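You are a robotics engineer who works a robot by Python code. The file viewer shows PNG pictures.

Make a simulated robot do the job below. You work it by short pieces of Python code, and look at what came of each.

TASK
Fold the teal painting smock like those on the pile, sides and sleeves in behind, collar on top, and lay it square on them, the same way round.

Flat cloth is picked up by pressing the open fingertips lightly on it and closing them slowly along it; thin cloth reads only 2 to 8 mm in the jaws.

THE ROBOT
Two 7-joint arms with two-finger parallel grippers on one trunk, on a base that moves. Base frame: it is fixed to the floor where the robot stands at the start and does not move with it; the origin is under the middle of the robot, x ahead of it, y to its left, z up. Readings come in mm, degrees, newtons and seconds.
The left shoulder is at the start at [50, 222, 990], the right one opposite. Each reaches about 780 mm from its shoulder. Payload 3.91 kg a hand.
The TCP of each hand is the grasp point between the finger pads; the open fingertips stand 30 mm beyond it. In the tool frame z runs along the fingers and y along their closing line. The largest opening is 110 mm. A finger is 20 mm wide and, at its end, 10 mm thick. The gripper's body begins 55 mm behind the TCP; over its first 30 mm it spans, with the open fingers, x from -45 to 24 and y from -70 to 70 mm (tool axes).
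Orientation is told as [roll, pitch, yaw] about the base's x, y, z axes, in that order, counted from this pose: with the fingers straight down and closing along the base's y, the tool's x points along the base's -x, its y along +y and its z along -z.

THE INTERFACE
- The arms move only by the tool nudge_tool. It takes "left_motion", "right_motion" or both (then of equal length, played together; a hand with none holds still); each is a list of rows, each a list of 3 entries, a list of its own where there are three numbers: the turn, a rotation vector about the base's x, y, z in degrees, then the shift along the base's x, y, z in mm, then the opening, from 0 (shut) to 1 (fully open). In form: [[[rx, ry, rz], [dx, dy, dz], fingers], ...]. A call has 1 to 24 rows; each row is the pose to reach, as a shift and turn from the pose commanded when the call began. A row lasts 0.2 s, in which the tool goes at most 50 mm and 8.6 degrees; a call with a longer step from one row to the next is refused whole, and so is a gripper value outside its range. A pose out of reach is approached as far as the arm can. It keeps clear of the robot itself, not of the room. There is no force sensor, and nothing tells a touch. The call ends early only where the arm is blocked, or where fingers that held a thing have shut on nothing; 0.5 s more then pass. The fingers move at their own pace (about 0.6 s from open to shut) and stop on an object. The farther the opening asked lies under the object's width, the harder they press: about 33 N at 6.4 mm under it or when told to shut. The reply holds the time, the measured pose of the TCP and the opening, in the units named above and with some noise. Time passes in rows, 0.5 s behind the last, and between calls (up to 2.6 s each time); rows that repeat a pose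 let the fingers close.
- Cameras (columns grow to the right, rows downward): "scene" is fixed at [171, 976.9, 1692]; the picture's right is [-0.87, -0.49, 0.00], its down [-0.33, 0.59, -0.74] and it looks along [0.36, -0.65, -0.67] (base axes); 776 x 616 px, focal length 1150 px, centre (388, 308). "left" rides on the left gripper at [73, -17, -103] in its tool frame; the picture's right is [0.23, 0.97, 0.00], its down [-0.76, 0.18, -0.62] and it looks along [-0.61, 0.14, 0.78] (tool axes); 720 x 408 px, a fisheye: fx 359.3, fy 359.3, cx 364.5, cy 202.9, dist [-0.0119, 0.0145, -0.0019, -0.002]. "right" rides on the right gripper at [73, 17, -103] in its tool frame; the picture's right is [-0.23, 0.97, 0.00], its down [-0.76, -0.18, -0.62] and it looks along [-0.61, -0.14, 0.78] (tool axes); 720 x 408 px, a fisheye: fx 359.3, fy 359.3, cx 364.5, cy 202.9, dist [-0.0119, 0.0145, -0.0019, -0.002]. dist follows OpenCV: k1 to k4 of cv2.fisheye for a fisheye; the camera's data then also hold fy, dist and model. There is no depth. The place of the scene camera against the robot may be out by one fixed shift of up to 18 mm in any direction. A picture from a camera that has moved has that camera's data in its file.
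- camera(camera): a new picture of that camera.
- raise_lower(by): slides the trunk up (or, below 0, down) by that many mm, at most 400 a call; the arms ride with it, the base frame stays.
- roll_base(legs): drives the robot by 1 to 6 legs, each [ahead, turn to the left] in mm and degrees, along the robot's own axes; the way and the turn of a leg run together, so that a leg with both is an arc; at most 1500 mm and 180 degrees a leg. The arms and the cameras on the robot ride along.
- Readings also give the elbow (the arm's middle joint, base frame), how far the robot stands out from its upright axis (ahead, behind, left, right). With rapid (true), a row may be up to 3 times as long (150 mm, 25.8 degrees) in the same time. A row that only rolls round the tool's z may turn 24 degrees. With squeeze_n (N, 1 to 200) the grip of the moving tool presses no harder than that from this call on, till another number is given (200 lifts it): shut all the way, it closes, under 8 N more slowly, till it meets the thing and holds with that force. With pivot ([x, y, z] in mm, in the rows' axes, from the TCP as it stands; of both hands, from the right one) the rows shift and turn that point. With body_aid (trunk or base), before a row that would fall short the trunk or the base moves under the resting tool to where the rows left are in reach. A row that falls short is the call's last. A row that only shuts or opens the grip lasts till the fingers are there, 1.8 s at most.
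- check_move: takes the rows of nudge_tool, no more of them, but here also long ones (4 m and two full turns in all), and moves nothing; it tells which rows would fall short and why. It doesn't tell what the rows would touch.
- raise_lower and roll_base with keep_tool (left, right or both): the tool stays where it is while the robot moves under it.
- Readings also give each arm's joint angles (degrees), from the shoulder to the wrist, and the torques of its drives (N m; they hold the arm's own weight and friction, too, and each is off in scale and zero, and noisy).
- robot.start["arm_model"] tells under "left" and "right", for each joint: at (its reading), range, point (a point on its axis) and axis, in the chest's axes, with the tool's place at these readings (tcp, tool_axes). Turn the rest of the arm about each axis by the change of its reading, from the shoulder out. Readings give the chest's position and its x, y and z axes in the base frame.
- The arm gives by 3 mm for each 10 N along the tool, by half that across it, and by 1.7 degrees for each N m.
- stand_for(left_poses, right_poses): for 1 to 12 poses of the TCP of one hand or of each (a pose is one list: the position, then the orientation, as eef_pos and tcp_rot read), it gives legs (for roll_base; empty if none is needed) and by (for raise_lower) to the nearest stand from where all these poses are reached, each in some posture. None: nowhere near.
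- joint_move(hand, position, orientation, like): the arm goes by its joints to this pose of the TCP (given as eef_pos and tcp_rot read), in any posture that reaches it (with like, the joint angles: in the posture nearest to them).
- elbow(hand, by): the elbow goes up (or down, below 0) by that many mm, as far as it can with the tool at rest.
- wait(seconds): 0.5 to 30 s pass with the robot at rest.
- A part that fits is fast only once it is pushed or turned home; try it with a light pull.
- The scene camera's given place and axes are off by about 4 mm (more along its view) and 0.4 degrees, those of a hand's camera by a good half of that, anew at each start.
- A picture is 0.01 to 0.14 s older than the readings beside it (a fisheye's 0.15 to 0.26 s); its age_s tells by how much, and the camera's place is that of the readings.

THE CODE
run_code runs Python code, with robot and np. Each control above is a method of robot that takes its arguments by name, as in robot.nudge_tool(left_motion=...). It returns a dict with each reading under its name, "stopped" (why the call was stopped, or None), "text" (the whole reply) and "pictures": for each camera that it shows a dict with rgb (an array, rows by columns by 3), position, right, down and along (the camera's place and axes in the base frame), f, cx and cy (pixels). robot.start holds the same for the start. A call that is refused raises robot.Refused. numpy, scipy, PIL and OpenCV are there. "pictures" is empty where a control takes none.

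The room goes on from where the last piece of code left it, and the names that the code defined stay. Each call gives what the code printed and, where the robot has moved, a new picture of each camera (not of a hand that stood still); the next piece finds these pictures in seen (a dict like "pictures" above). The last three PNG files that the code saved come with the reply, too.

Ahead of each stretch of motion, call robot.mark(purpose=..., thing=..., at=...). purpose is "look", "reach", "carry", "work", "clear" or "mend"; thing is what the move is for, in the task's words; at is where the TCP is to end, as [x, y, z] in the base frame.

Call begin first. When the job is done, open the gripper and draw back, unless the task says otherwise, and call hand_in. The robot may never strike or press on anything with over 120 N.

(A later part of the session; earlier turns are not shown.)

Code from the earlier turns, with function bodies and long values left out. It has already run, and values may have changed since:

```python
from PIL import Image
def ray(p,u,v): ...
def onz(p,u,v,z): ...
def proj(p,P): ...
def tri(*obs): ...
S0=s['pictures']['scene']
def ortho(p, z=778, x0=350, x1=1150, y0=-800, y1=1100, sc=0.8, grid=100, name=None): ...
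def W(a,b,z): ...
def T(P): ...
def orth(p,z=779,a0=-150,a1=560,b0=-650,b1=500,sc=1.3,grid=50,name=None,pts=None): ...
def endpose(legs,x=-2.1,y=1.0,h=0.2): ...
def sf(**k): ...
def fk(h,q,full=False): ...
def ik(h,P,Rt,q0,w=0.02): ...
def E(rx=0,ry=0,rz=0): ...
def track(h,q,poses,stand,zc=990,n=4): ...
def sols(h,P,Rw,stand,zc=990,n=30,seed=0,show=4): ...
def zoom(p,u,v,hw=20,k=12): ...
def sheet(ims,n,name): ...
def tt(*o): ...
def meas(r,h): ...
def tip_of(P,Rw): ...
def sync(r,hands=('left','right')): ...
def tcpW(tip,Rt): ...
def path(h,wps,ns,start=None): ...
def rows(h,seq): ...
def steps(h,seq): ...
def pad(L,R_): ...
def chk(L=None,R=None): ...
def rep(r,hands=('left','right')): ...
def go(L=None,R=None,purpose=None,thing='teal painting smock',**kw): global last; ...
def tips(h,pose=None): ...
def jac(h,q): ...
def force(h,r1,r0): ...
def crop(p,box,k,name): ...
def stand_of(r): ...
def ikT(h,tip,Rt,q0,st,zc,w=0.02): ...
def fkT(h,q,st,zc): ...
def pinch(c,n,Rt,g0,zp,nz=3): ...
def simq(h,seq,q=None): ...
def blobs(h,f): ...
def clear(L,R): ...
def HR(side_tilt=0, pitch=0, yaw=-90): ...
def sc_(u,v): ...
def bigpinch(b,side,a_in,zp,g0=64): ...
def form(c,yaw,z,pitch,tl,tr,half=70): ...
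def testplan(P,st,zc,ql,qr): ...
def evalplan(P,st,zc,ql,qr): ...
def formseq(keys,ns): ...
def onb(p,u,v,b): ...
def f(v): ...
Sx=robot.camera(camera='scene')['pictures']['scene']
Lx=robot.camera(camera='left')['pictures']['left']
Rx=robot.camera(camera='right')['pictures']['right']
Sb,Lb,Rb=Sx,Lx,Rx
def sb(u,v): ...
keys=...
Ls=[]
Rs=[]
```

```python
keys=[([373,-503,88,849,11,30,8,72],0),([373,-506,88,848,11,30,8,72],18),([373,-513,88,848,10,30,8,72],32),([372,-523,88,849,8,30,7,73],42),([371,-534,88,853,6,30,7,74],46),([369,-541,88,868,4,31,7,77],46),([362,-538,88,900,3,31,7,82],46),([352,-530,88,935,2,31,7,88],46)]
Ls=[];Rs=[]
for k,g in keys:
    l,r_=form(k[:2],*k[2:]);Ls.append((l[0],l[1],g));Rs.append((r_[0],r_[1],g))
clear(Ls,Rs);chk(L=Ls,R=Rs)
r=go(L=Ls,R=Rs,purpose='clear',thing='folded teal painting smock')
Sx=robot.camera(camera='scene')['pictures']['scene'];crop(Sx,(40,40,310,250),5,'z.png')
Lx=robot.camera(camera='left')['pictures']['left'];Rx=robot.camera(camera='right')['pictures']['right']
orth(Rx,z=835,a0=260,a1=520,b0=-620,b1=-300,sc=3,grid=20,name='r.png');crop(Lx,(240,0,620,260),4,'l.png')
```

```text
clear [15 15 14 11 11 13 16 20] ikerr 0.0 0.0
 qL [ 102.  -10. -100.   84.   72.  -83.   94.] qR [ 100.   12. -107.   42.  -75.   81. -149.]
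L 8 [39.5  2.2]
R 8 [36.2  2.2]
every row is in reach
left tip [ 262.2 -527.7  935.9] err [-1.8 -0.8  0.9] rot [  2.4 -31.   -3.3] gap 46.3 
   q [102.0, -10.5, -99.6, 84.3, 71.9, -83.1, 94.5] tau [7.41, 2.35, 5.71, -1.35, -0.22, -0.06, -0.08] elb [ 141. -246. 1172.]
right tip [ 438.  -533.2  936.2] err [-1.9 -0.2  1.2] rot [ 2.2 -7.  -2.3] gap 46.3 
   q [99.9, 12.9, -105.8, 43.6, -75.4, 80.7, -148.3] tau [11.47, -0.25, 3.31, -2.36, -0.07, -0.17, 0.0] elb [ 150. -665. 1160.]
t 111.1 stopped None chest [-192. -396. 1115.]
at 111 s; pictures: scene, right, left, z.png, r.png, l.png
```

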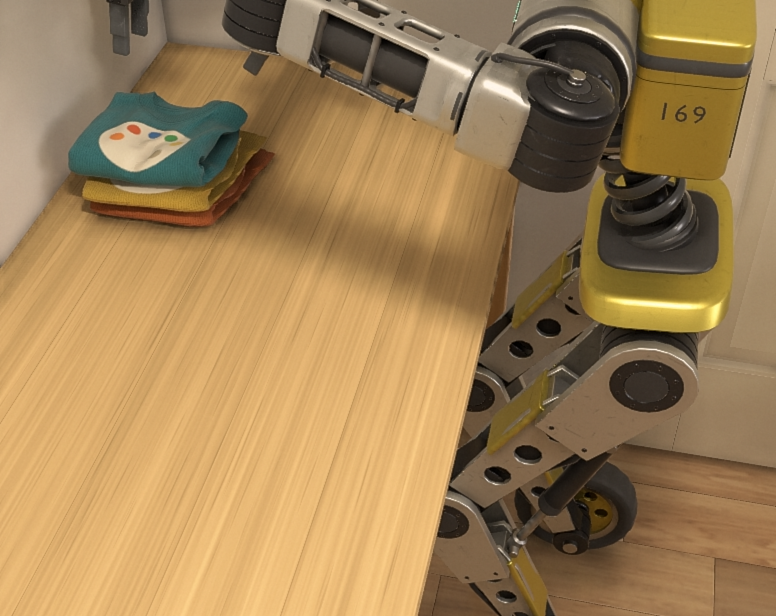

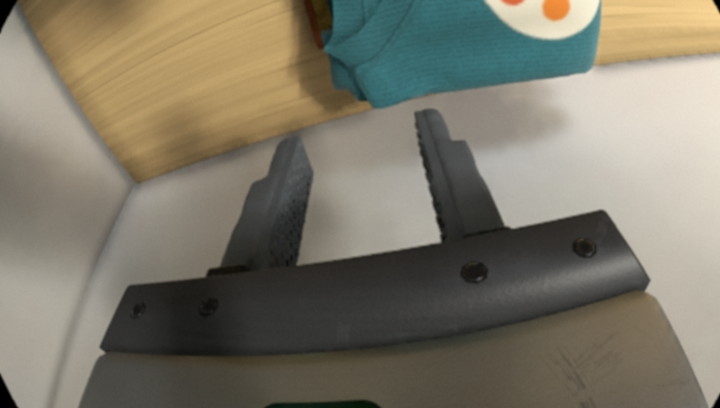

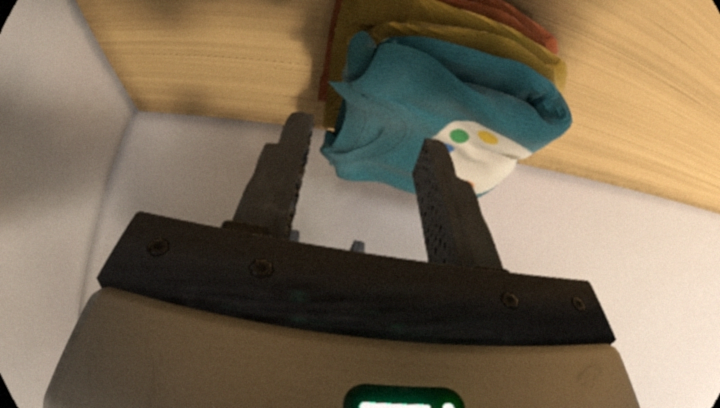

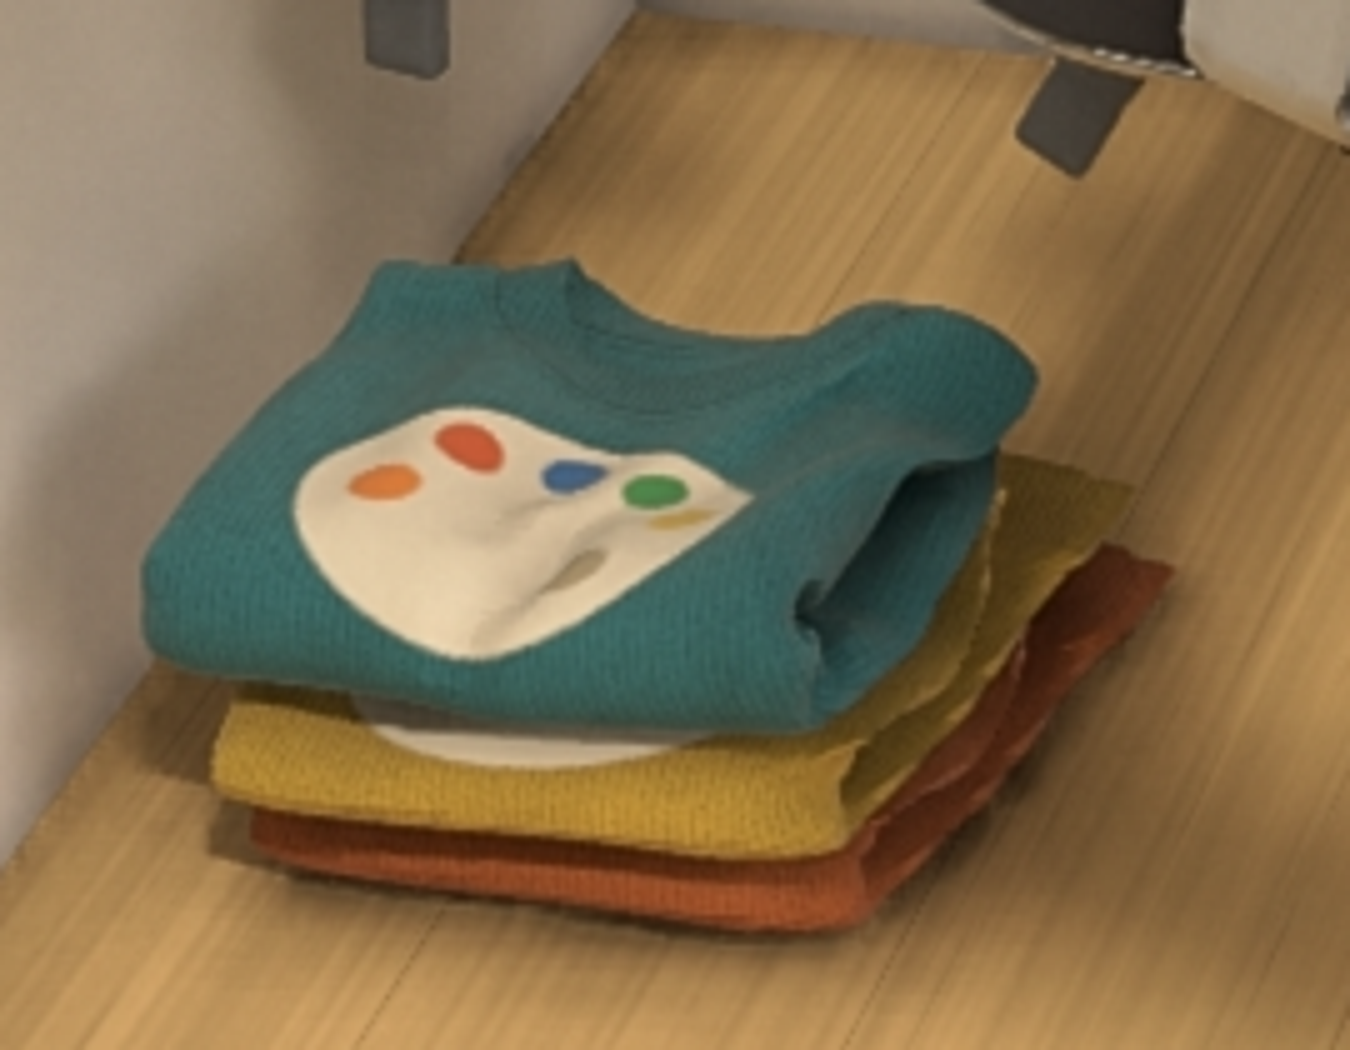

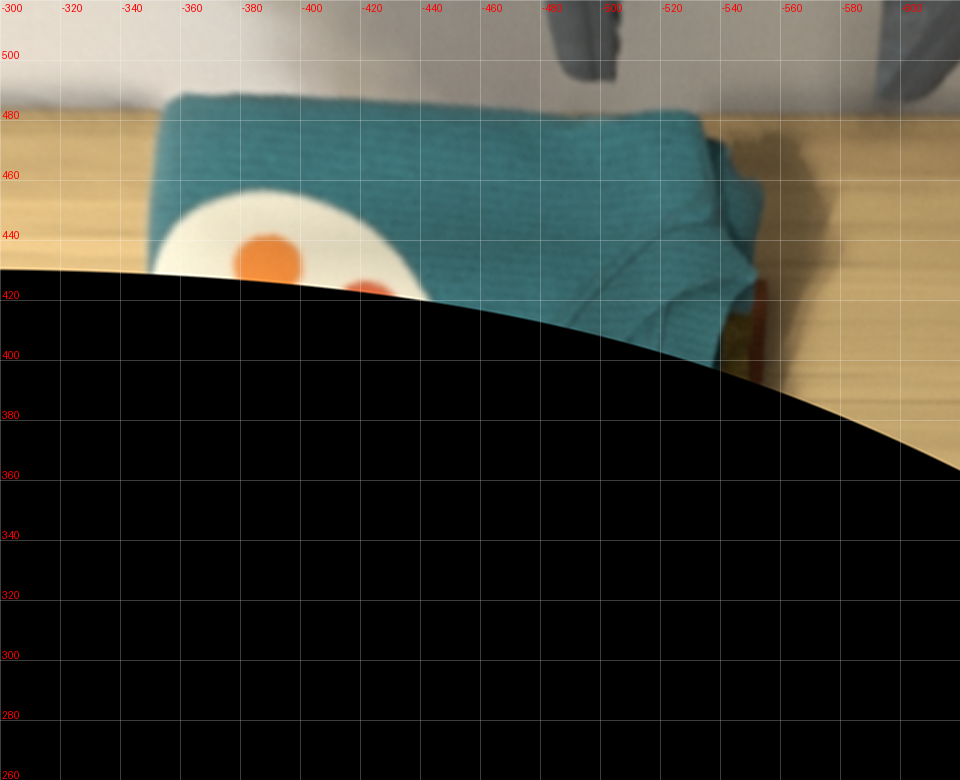

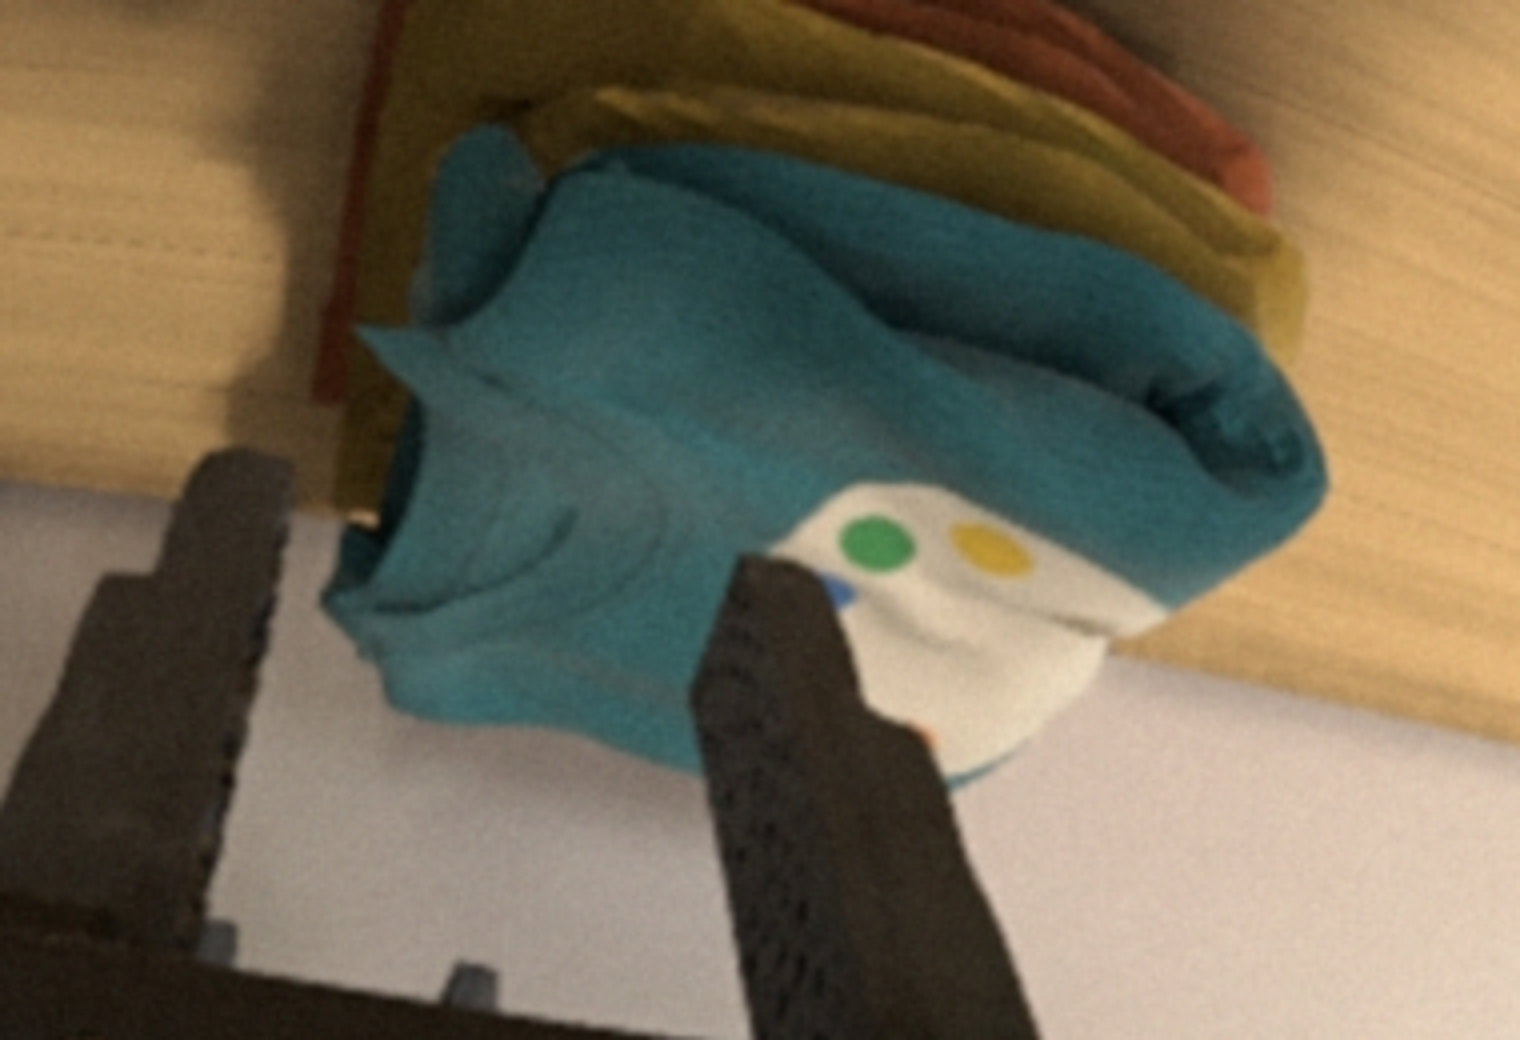

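```python
Sc,Lc,Rc=Sx,Lx,Rx
def sc2(u,v): return (Sc,u+2.5,v+1.5)
print('orange',tt(sc2(117,136.3),(Rc,556.5,7)))
print('green',tt(sc2(171,138.3),(Lc,459.5,136)),'yellow',tt(sc2(176,144),(Lc,488,137.5)))
print('far shoulder',tt(sc2(116,93),(Rc,376,107),(Lc,339,177)))
print('far collar point',tt(sc2(154,92),(Rc,323,49),(Lc,321,150)))
print('far fold corner',tt(sc2(69,155),(Rc,592,70)))
print('near shoulder',tt(sc2(247,116),(Lc,380,44)))
crop(Rc,(280,0,640,160),4,'r.png')
im=Image.fromarray(Sc['rgb']).crop((40,40,310,250)).resize((1350,1050),Image.BICUBIC);im0=Image.fromarray(S0['rgb']).crop((40,40,310,250)).resize((1350,1050),Image.BICUBIC)
Image.blend(im,im0,0.5).save('z.png')
```

```text
orange (array([ 417.7, -410.6,  872.1]), [0.6, 0.6])
green (array([ 358. , -440.7,  858. ]), [0.5, 0.5]) yellow (array([ 343.8, -422.4,  863.5]), [0.5, 0.5])
far shoulder (array([ 468.2, -528. ,  858.9]), [0.8, 1.7, 1.4])
far collar point (array([ 421.9, -548.8,  854.7]), [1.4, 1.4, 1.4])
far fold corner (array([ 470. , -374.3,  861. ]), [1.5, 1.5])
near shoulder (array([ 281.9, -521.1,  852.1]), [1.1, 1.1])
at 111 s; pictures: r.png, z.png
```

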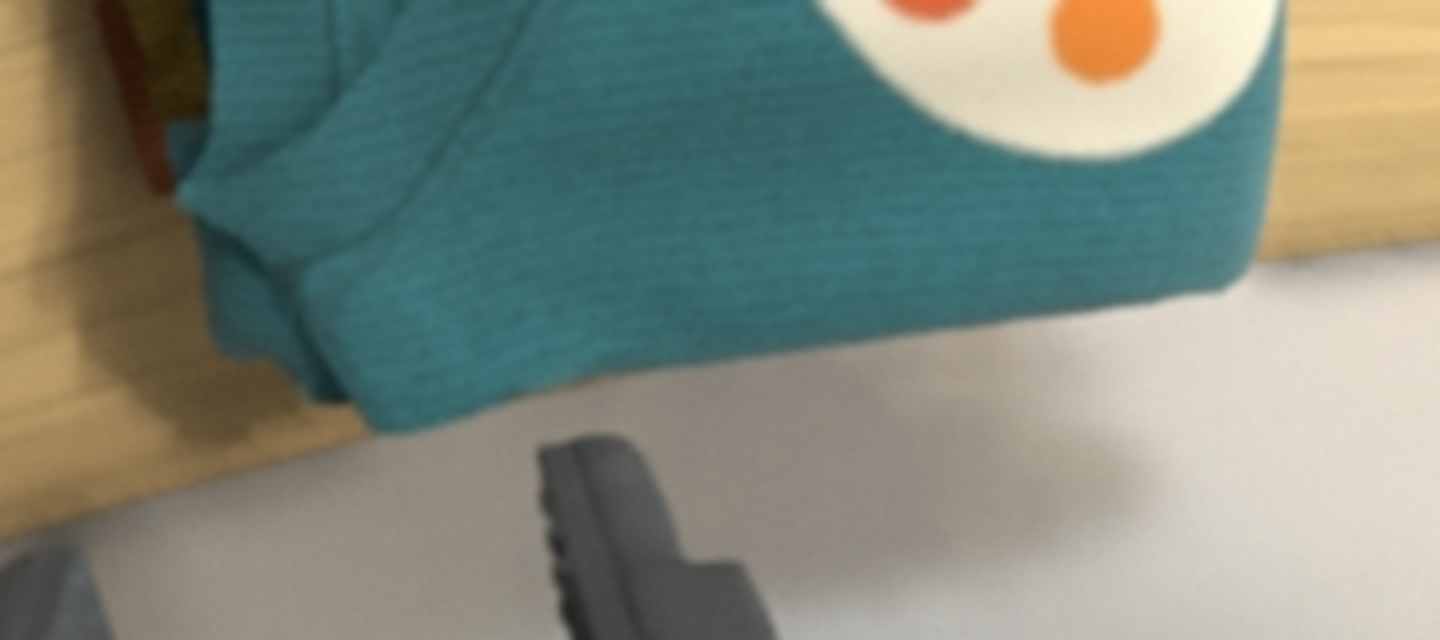

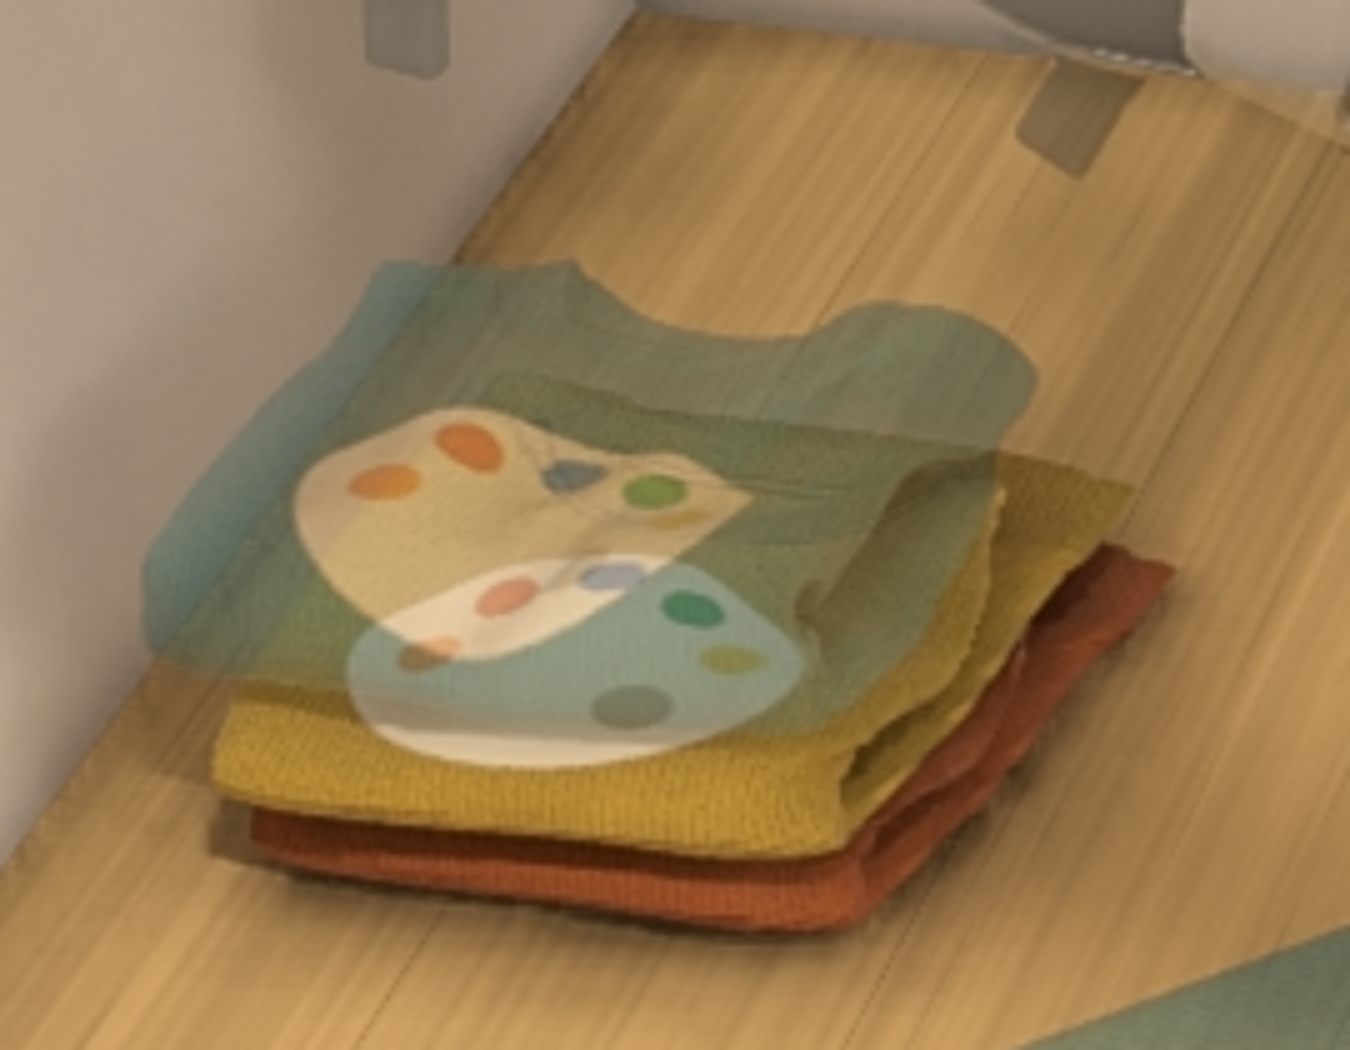

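```python
Ls=path('left',[((110,-380,985),E(ry=-20),110)],[7])
Rs=path('right',[((410,-525,970),E(ry=-8),70),((320,-505,1000),E(ry=-10),110)],[3,4])
clear(Ls,Rs);chk(L=Ls,R=Rs)
sim=simq('right',Rs);print([f_[2][3].round() for q,e,f_ in sim])
if min(f_[2][3][1] for q,e,f_ in sim)>-720:
    r=go(L=Ls,R=Rs,purpose='clear',thing='folded teal painting smock')
    Sx=robot.camera(camera='scene')['pictures']['scene'];crop(Sx,(40,40,310,250),5,'z.png')
    Rx=robot.camera(camera='right')['pictures']['right'];orth(Rx,z=850,a0=220,a1=520,b0=-620,b1=-300,sc=3,grid=20,name='r.png')
    print(r['stands out'])
```

```text
clear [47 73 81 83 83 80 75] ikerr 0.0 0.0
 qL [109.  16. -86. 130.  91. -93. 114.] qR [ 114.   28. -105.   88.  -77.   82. -122.]
L 7 [30.9  1.6]
R 7 [29.7  1. ]
every row is in reach
[array([ 148., -668., 1168.]), array([ 145., -677., 1178.]), array([ 140., -687., 1187.]), array([ 134., -699., 1196.]), array([ 127., -713., 1205.]), array([ 119., -726., 1214.]), array([ 110., -737., 1222.])]
at 111 s; pictures: scene
```

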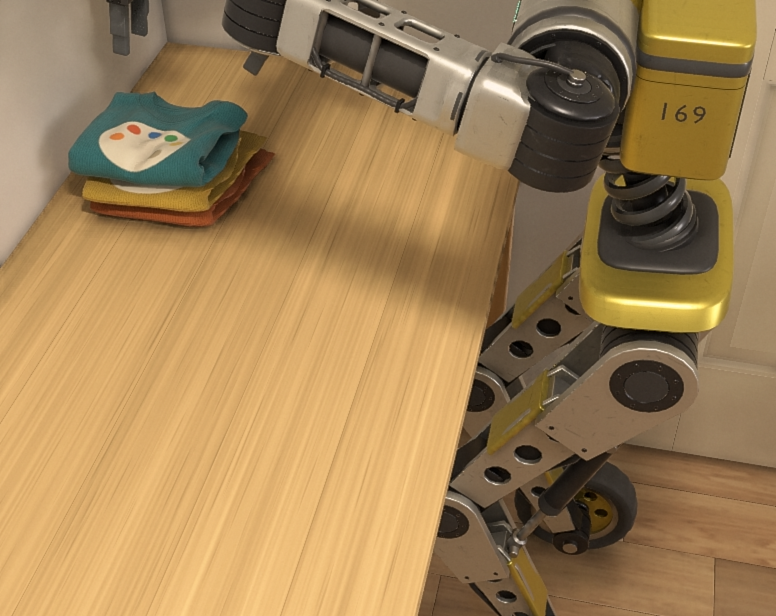

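```python
Ls=path('left',[((120,-270,1000),E(ry=-15),110)],[8])
Rs=path('right',[((410,-505,975),E(ry=-8),70),((305,-400,1030),E(ry=-5),110)],[3,5])
clear(Ls,Rs);chk(L=Ls,R=Rs)
sim=simq('right',Rs);print([f_[2][3].round() for q,e,f_ in sim])
if min(f_[2][3][1] for q,e,f_ in sim)>-705:
    r=go(L=Ls,R=Rs,purpose='clear',thing='folded teal painting smock')
    Sx=robot.camera(camera='scene')['pictures']['scene'];crop(Sx,(40,40,310,250),5,'z.png')
    Rx=robot.camera(camera='right')['pictures']['right'];orth(Rx,z=850,a0=220,a1=520,b0=-620,b1=-300,sc=3,grid=20,name='r.png')
    print(r['stands out'])
```

```text
clear [53 66 68 72 75 74 71 65] ikerr 0.0 0.0
 qL [111.  44. -85. 138.  99. -93.  95.] qR [ 115.    9. -101.   72.  -69.   89. -119.]
L 8 [37.4  2. ]
R 8 [39.  1.]
every row is in reach
[array([ 149., -665., 1169.]), array([ 146., -669., 1179.]), array([ 143., -671., 1189.]), array([ 141., -670., 1198.]), array([ 138., -668., 1207.]), array([ 136., -663., 1216.]), array([ 133., -655., 1226.]), array([ 131., -643., 1235.])]
left tip [ 118.1 -270.5 1000.8] err [-1.9 -0.5  0.8] rot [ -0.1 -15.4  -0.1] gap 110.0 
   q [110.8, 43.5, -84.9, 138.5, 99.2, -92.7, 95.3] tau [5.44, -1.45, 4.63, -2.14, 0.06, -0.07, 0.01] elb [  71.   18. 1198.]
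right tip [ 303.4 -400.2 1031.4] err [-1.6 -0.2  1.4] rot [-0.2 -5.3 -0.1] gap 110.0 
   q [115.6, 8.9, -102.2, 72.6, -68.3, 88.1, -118.6] tau [9.8, 1.08, 4.0, -3.43, -0.14, -0.13, -0.04] elb [ 129. -643. 1239.]
t 113.6 stopped None chest [-192. -396. 1115.]
[530.0, 290.0, 470.0, 320.0]
at 114 s; pictures: scene, right, left, z.png, r.png
```

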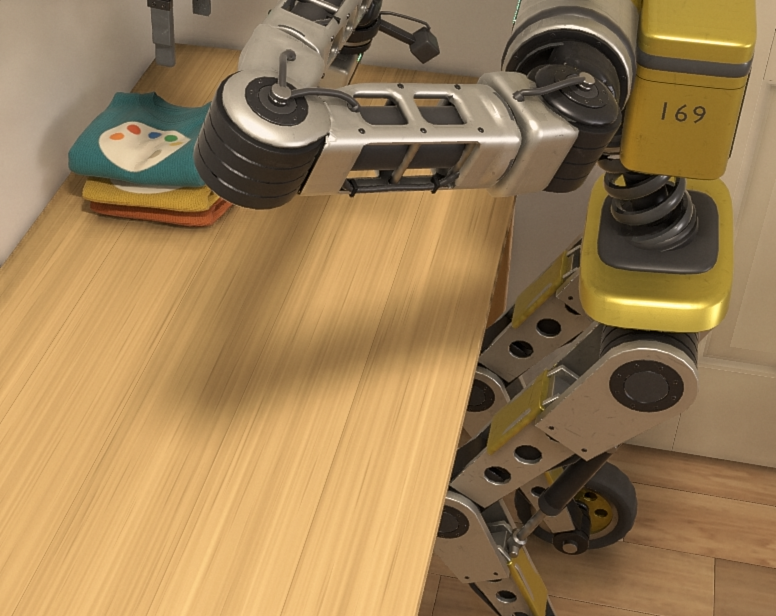

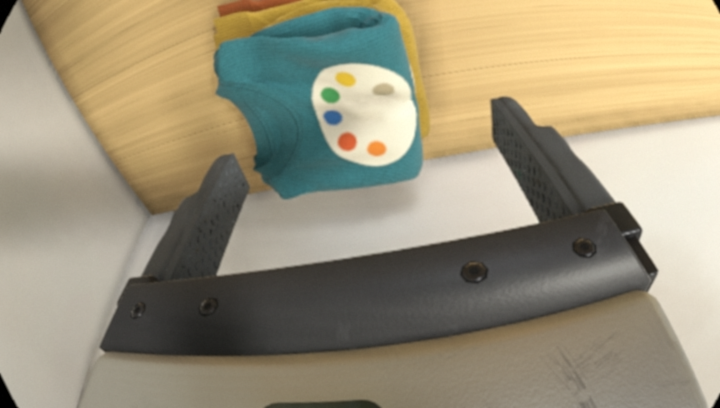

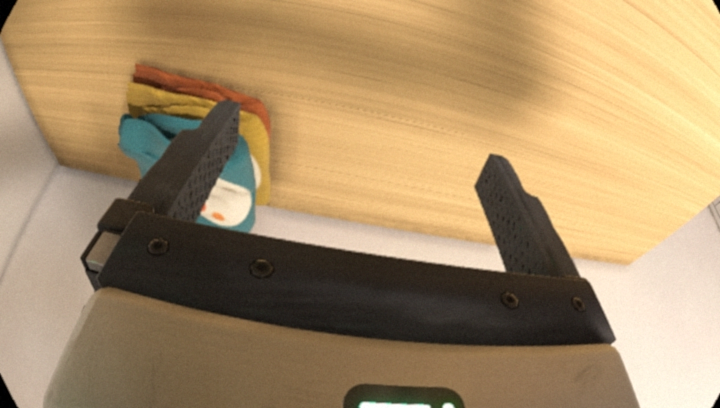

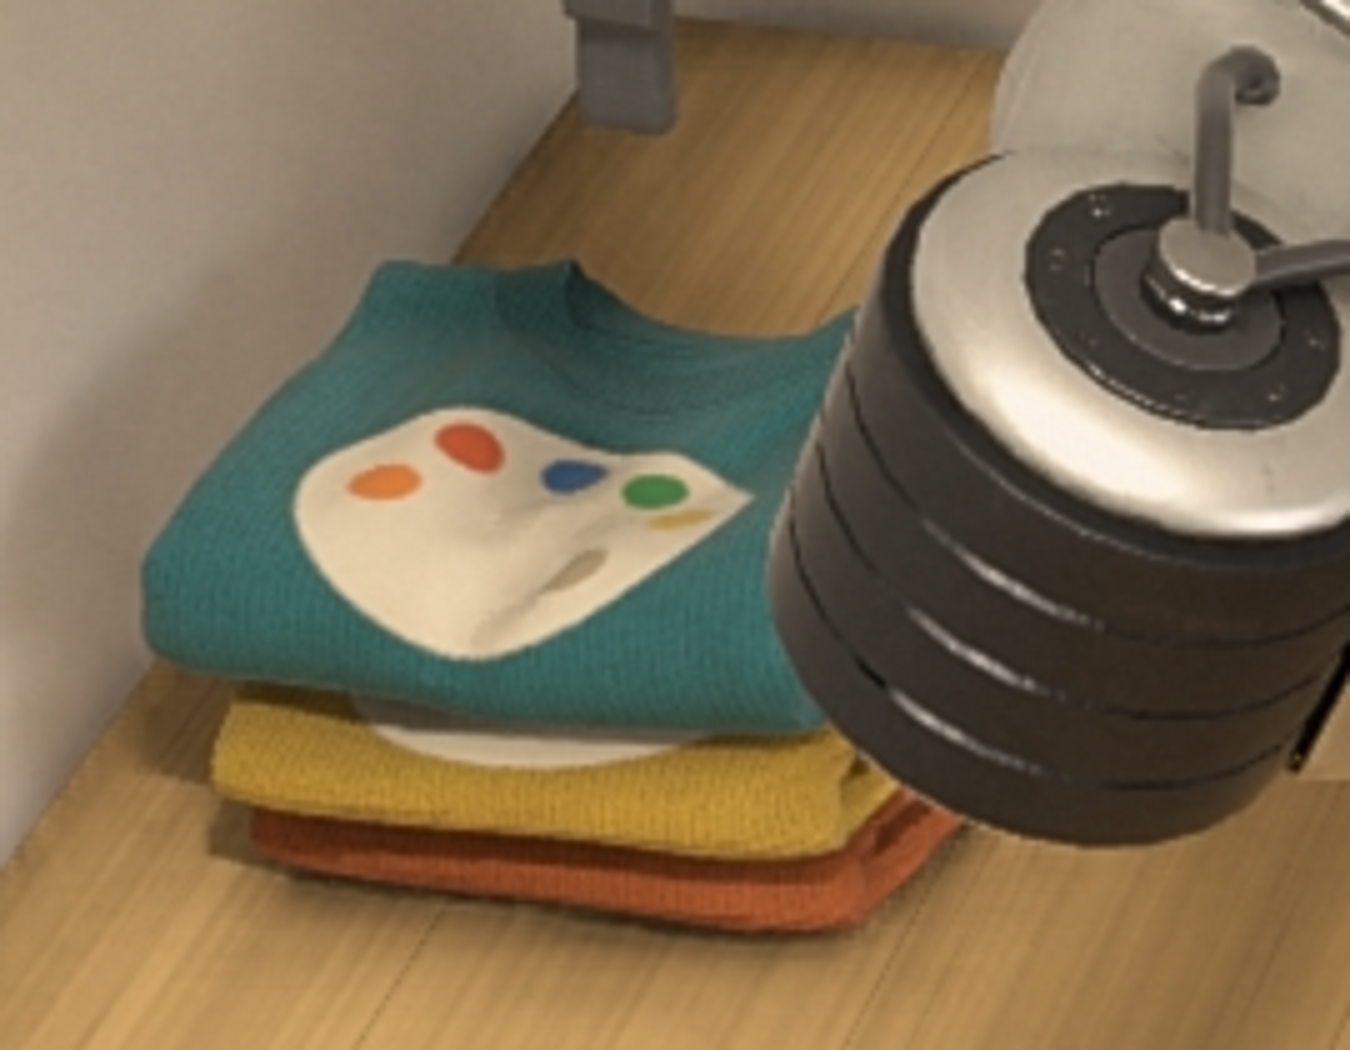

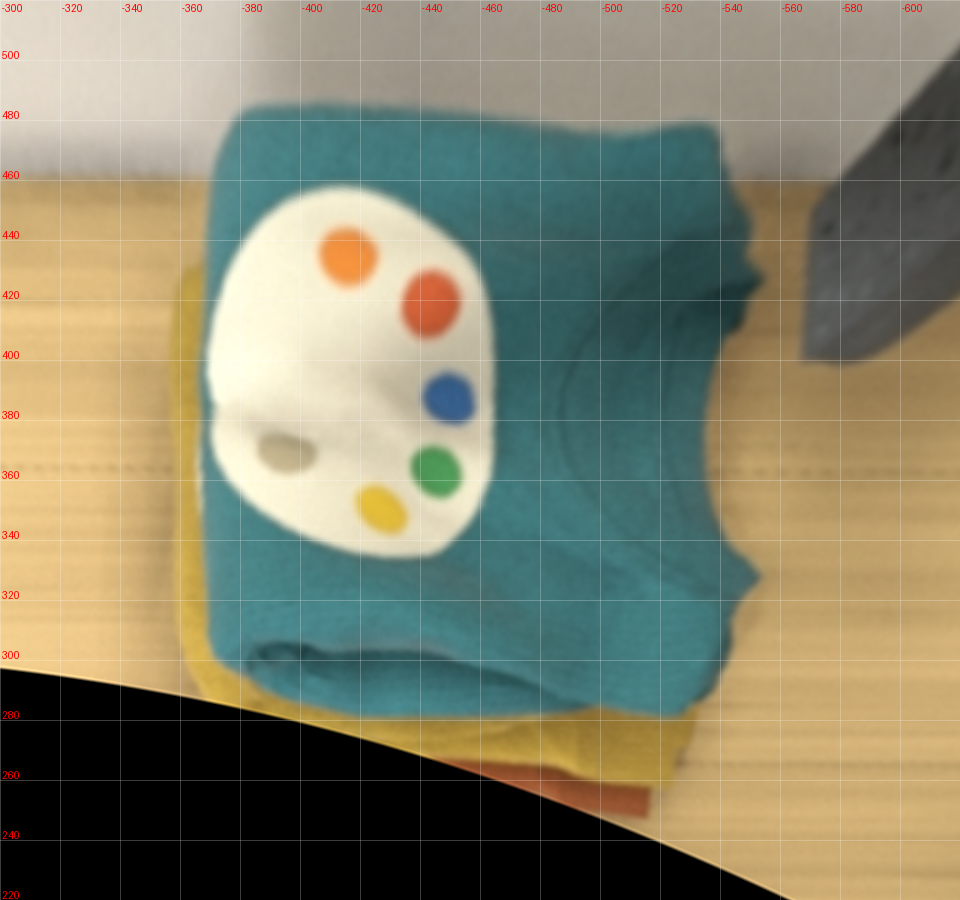

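Request:
hand_in()

```text
Handed in.
```

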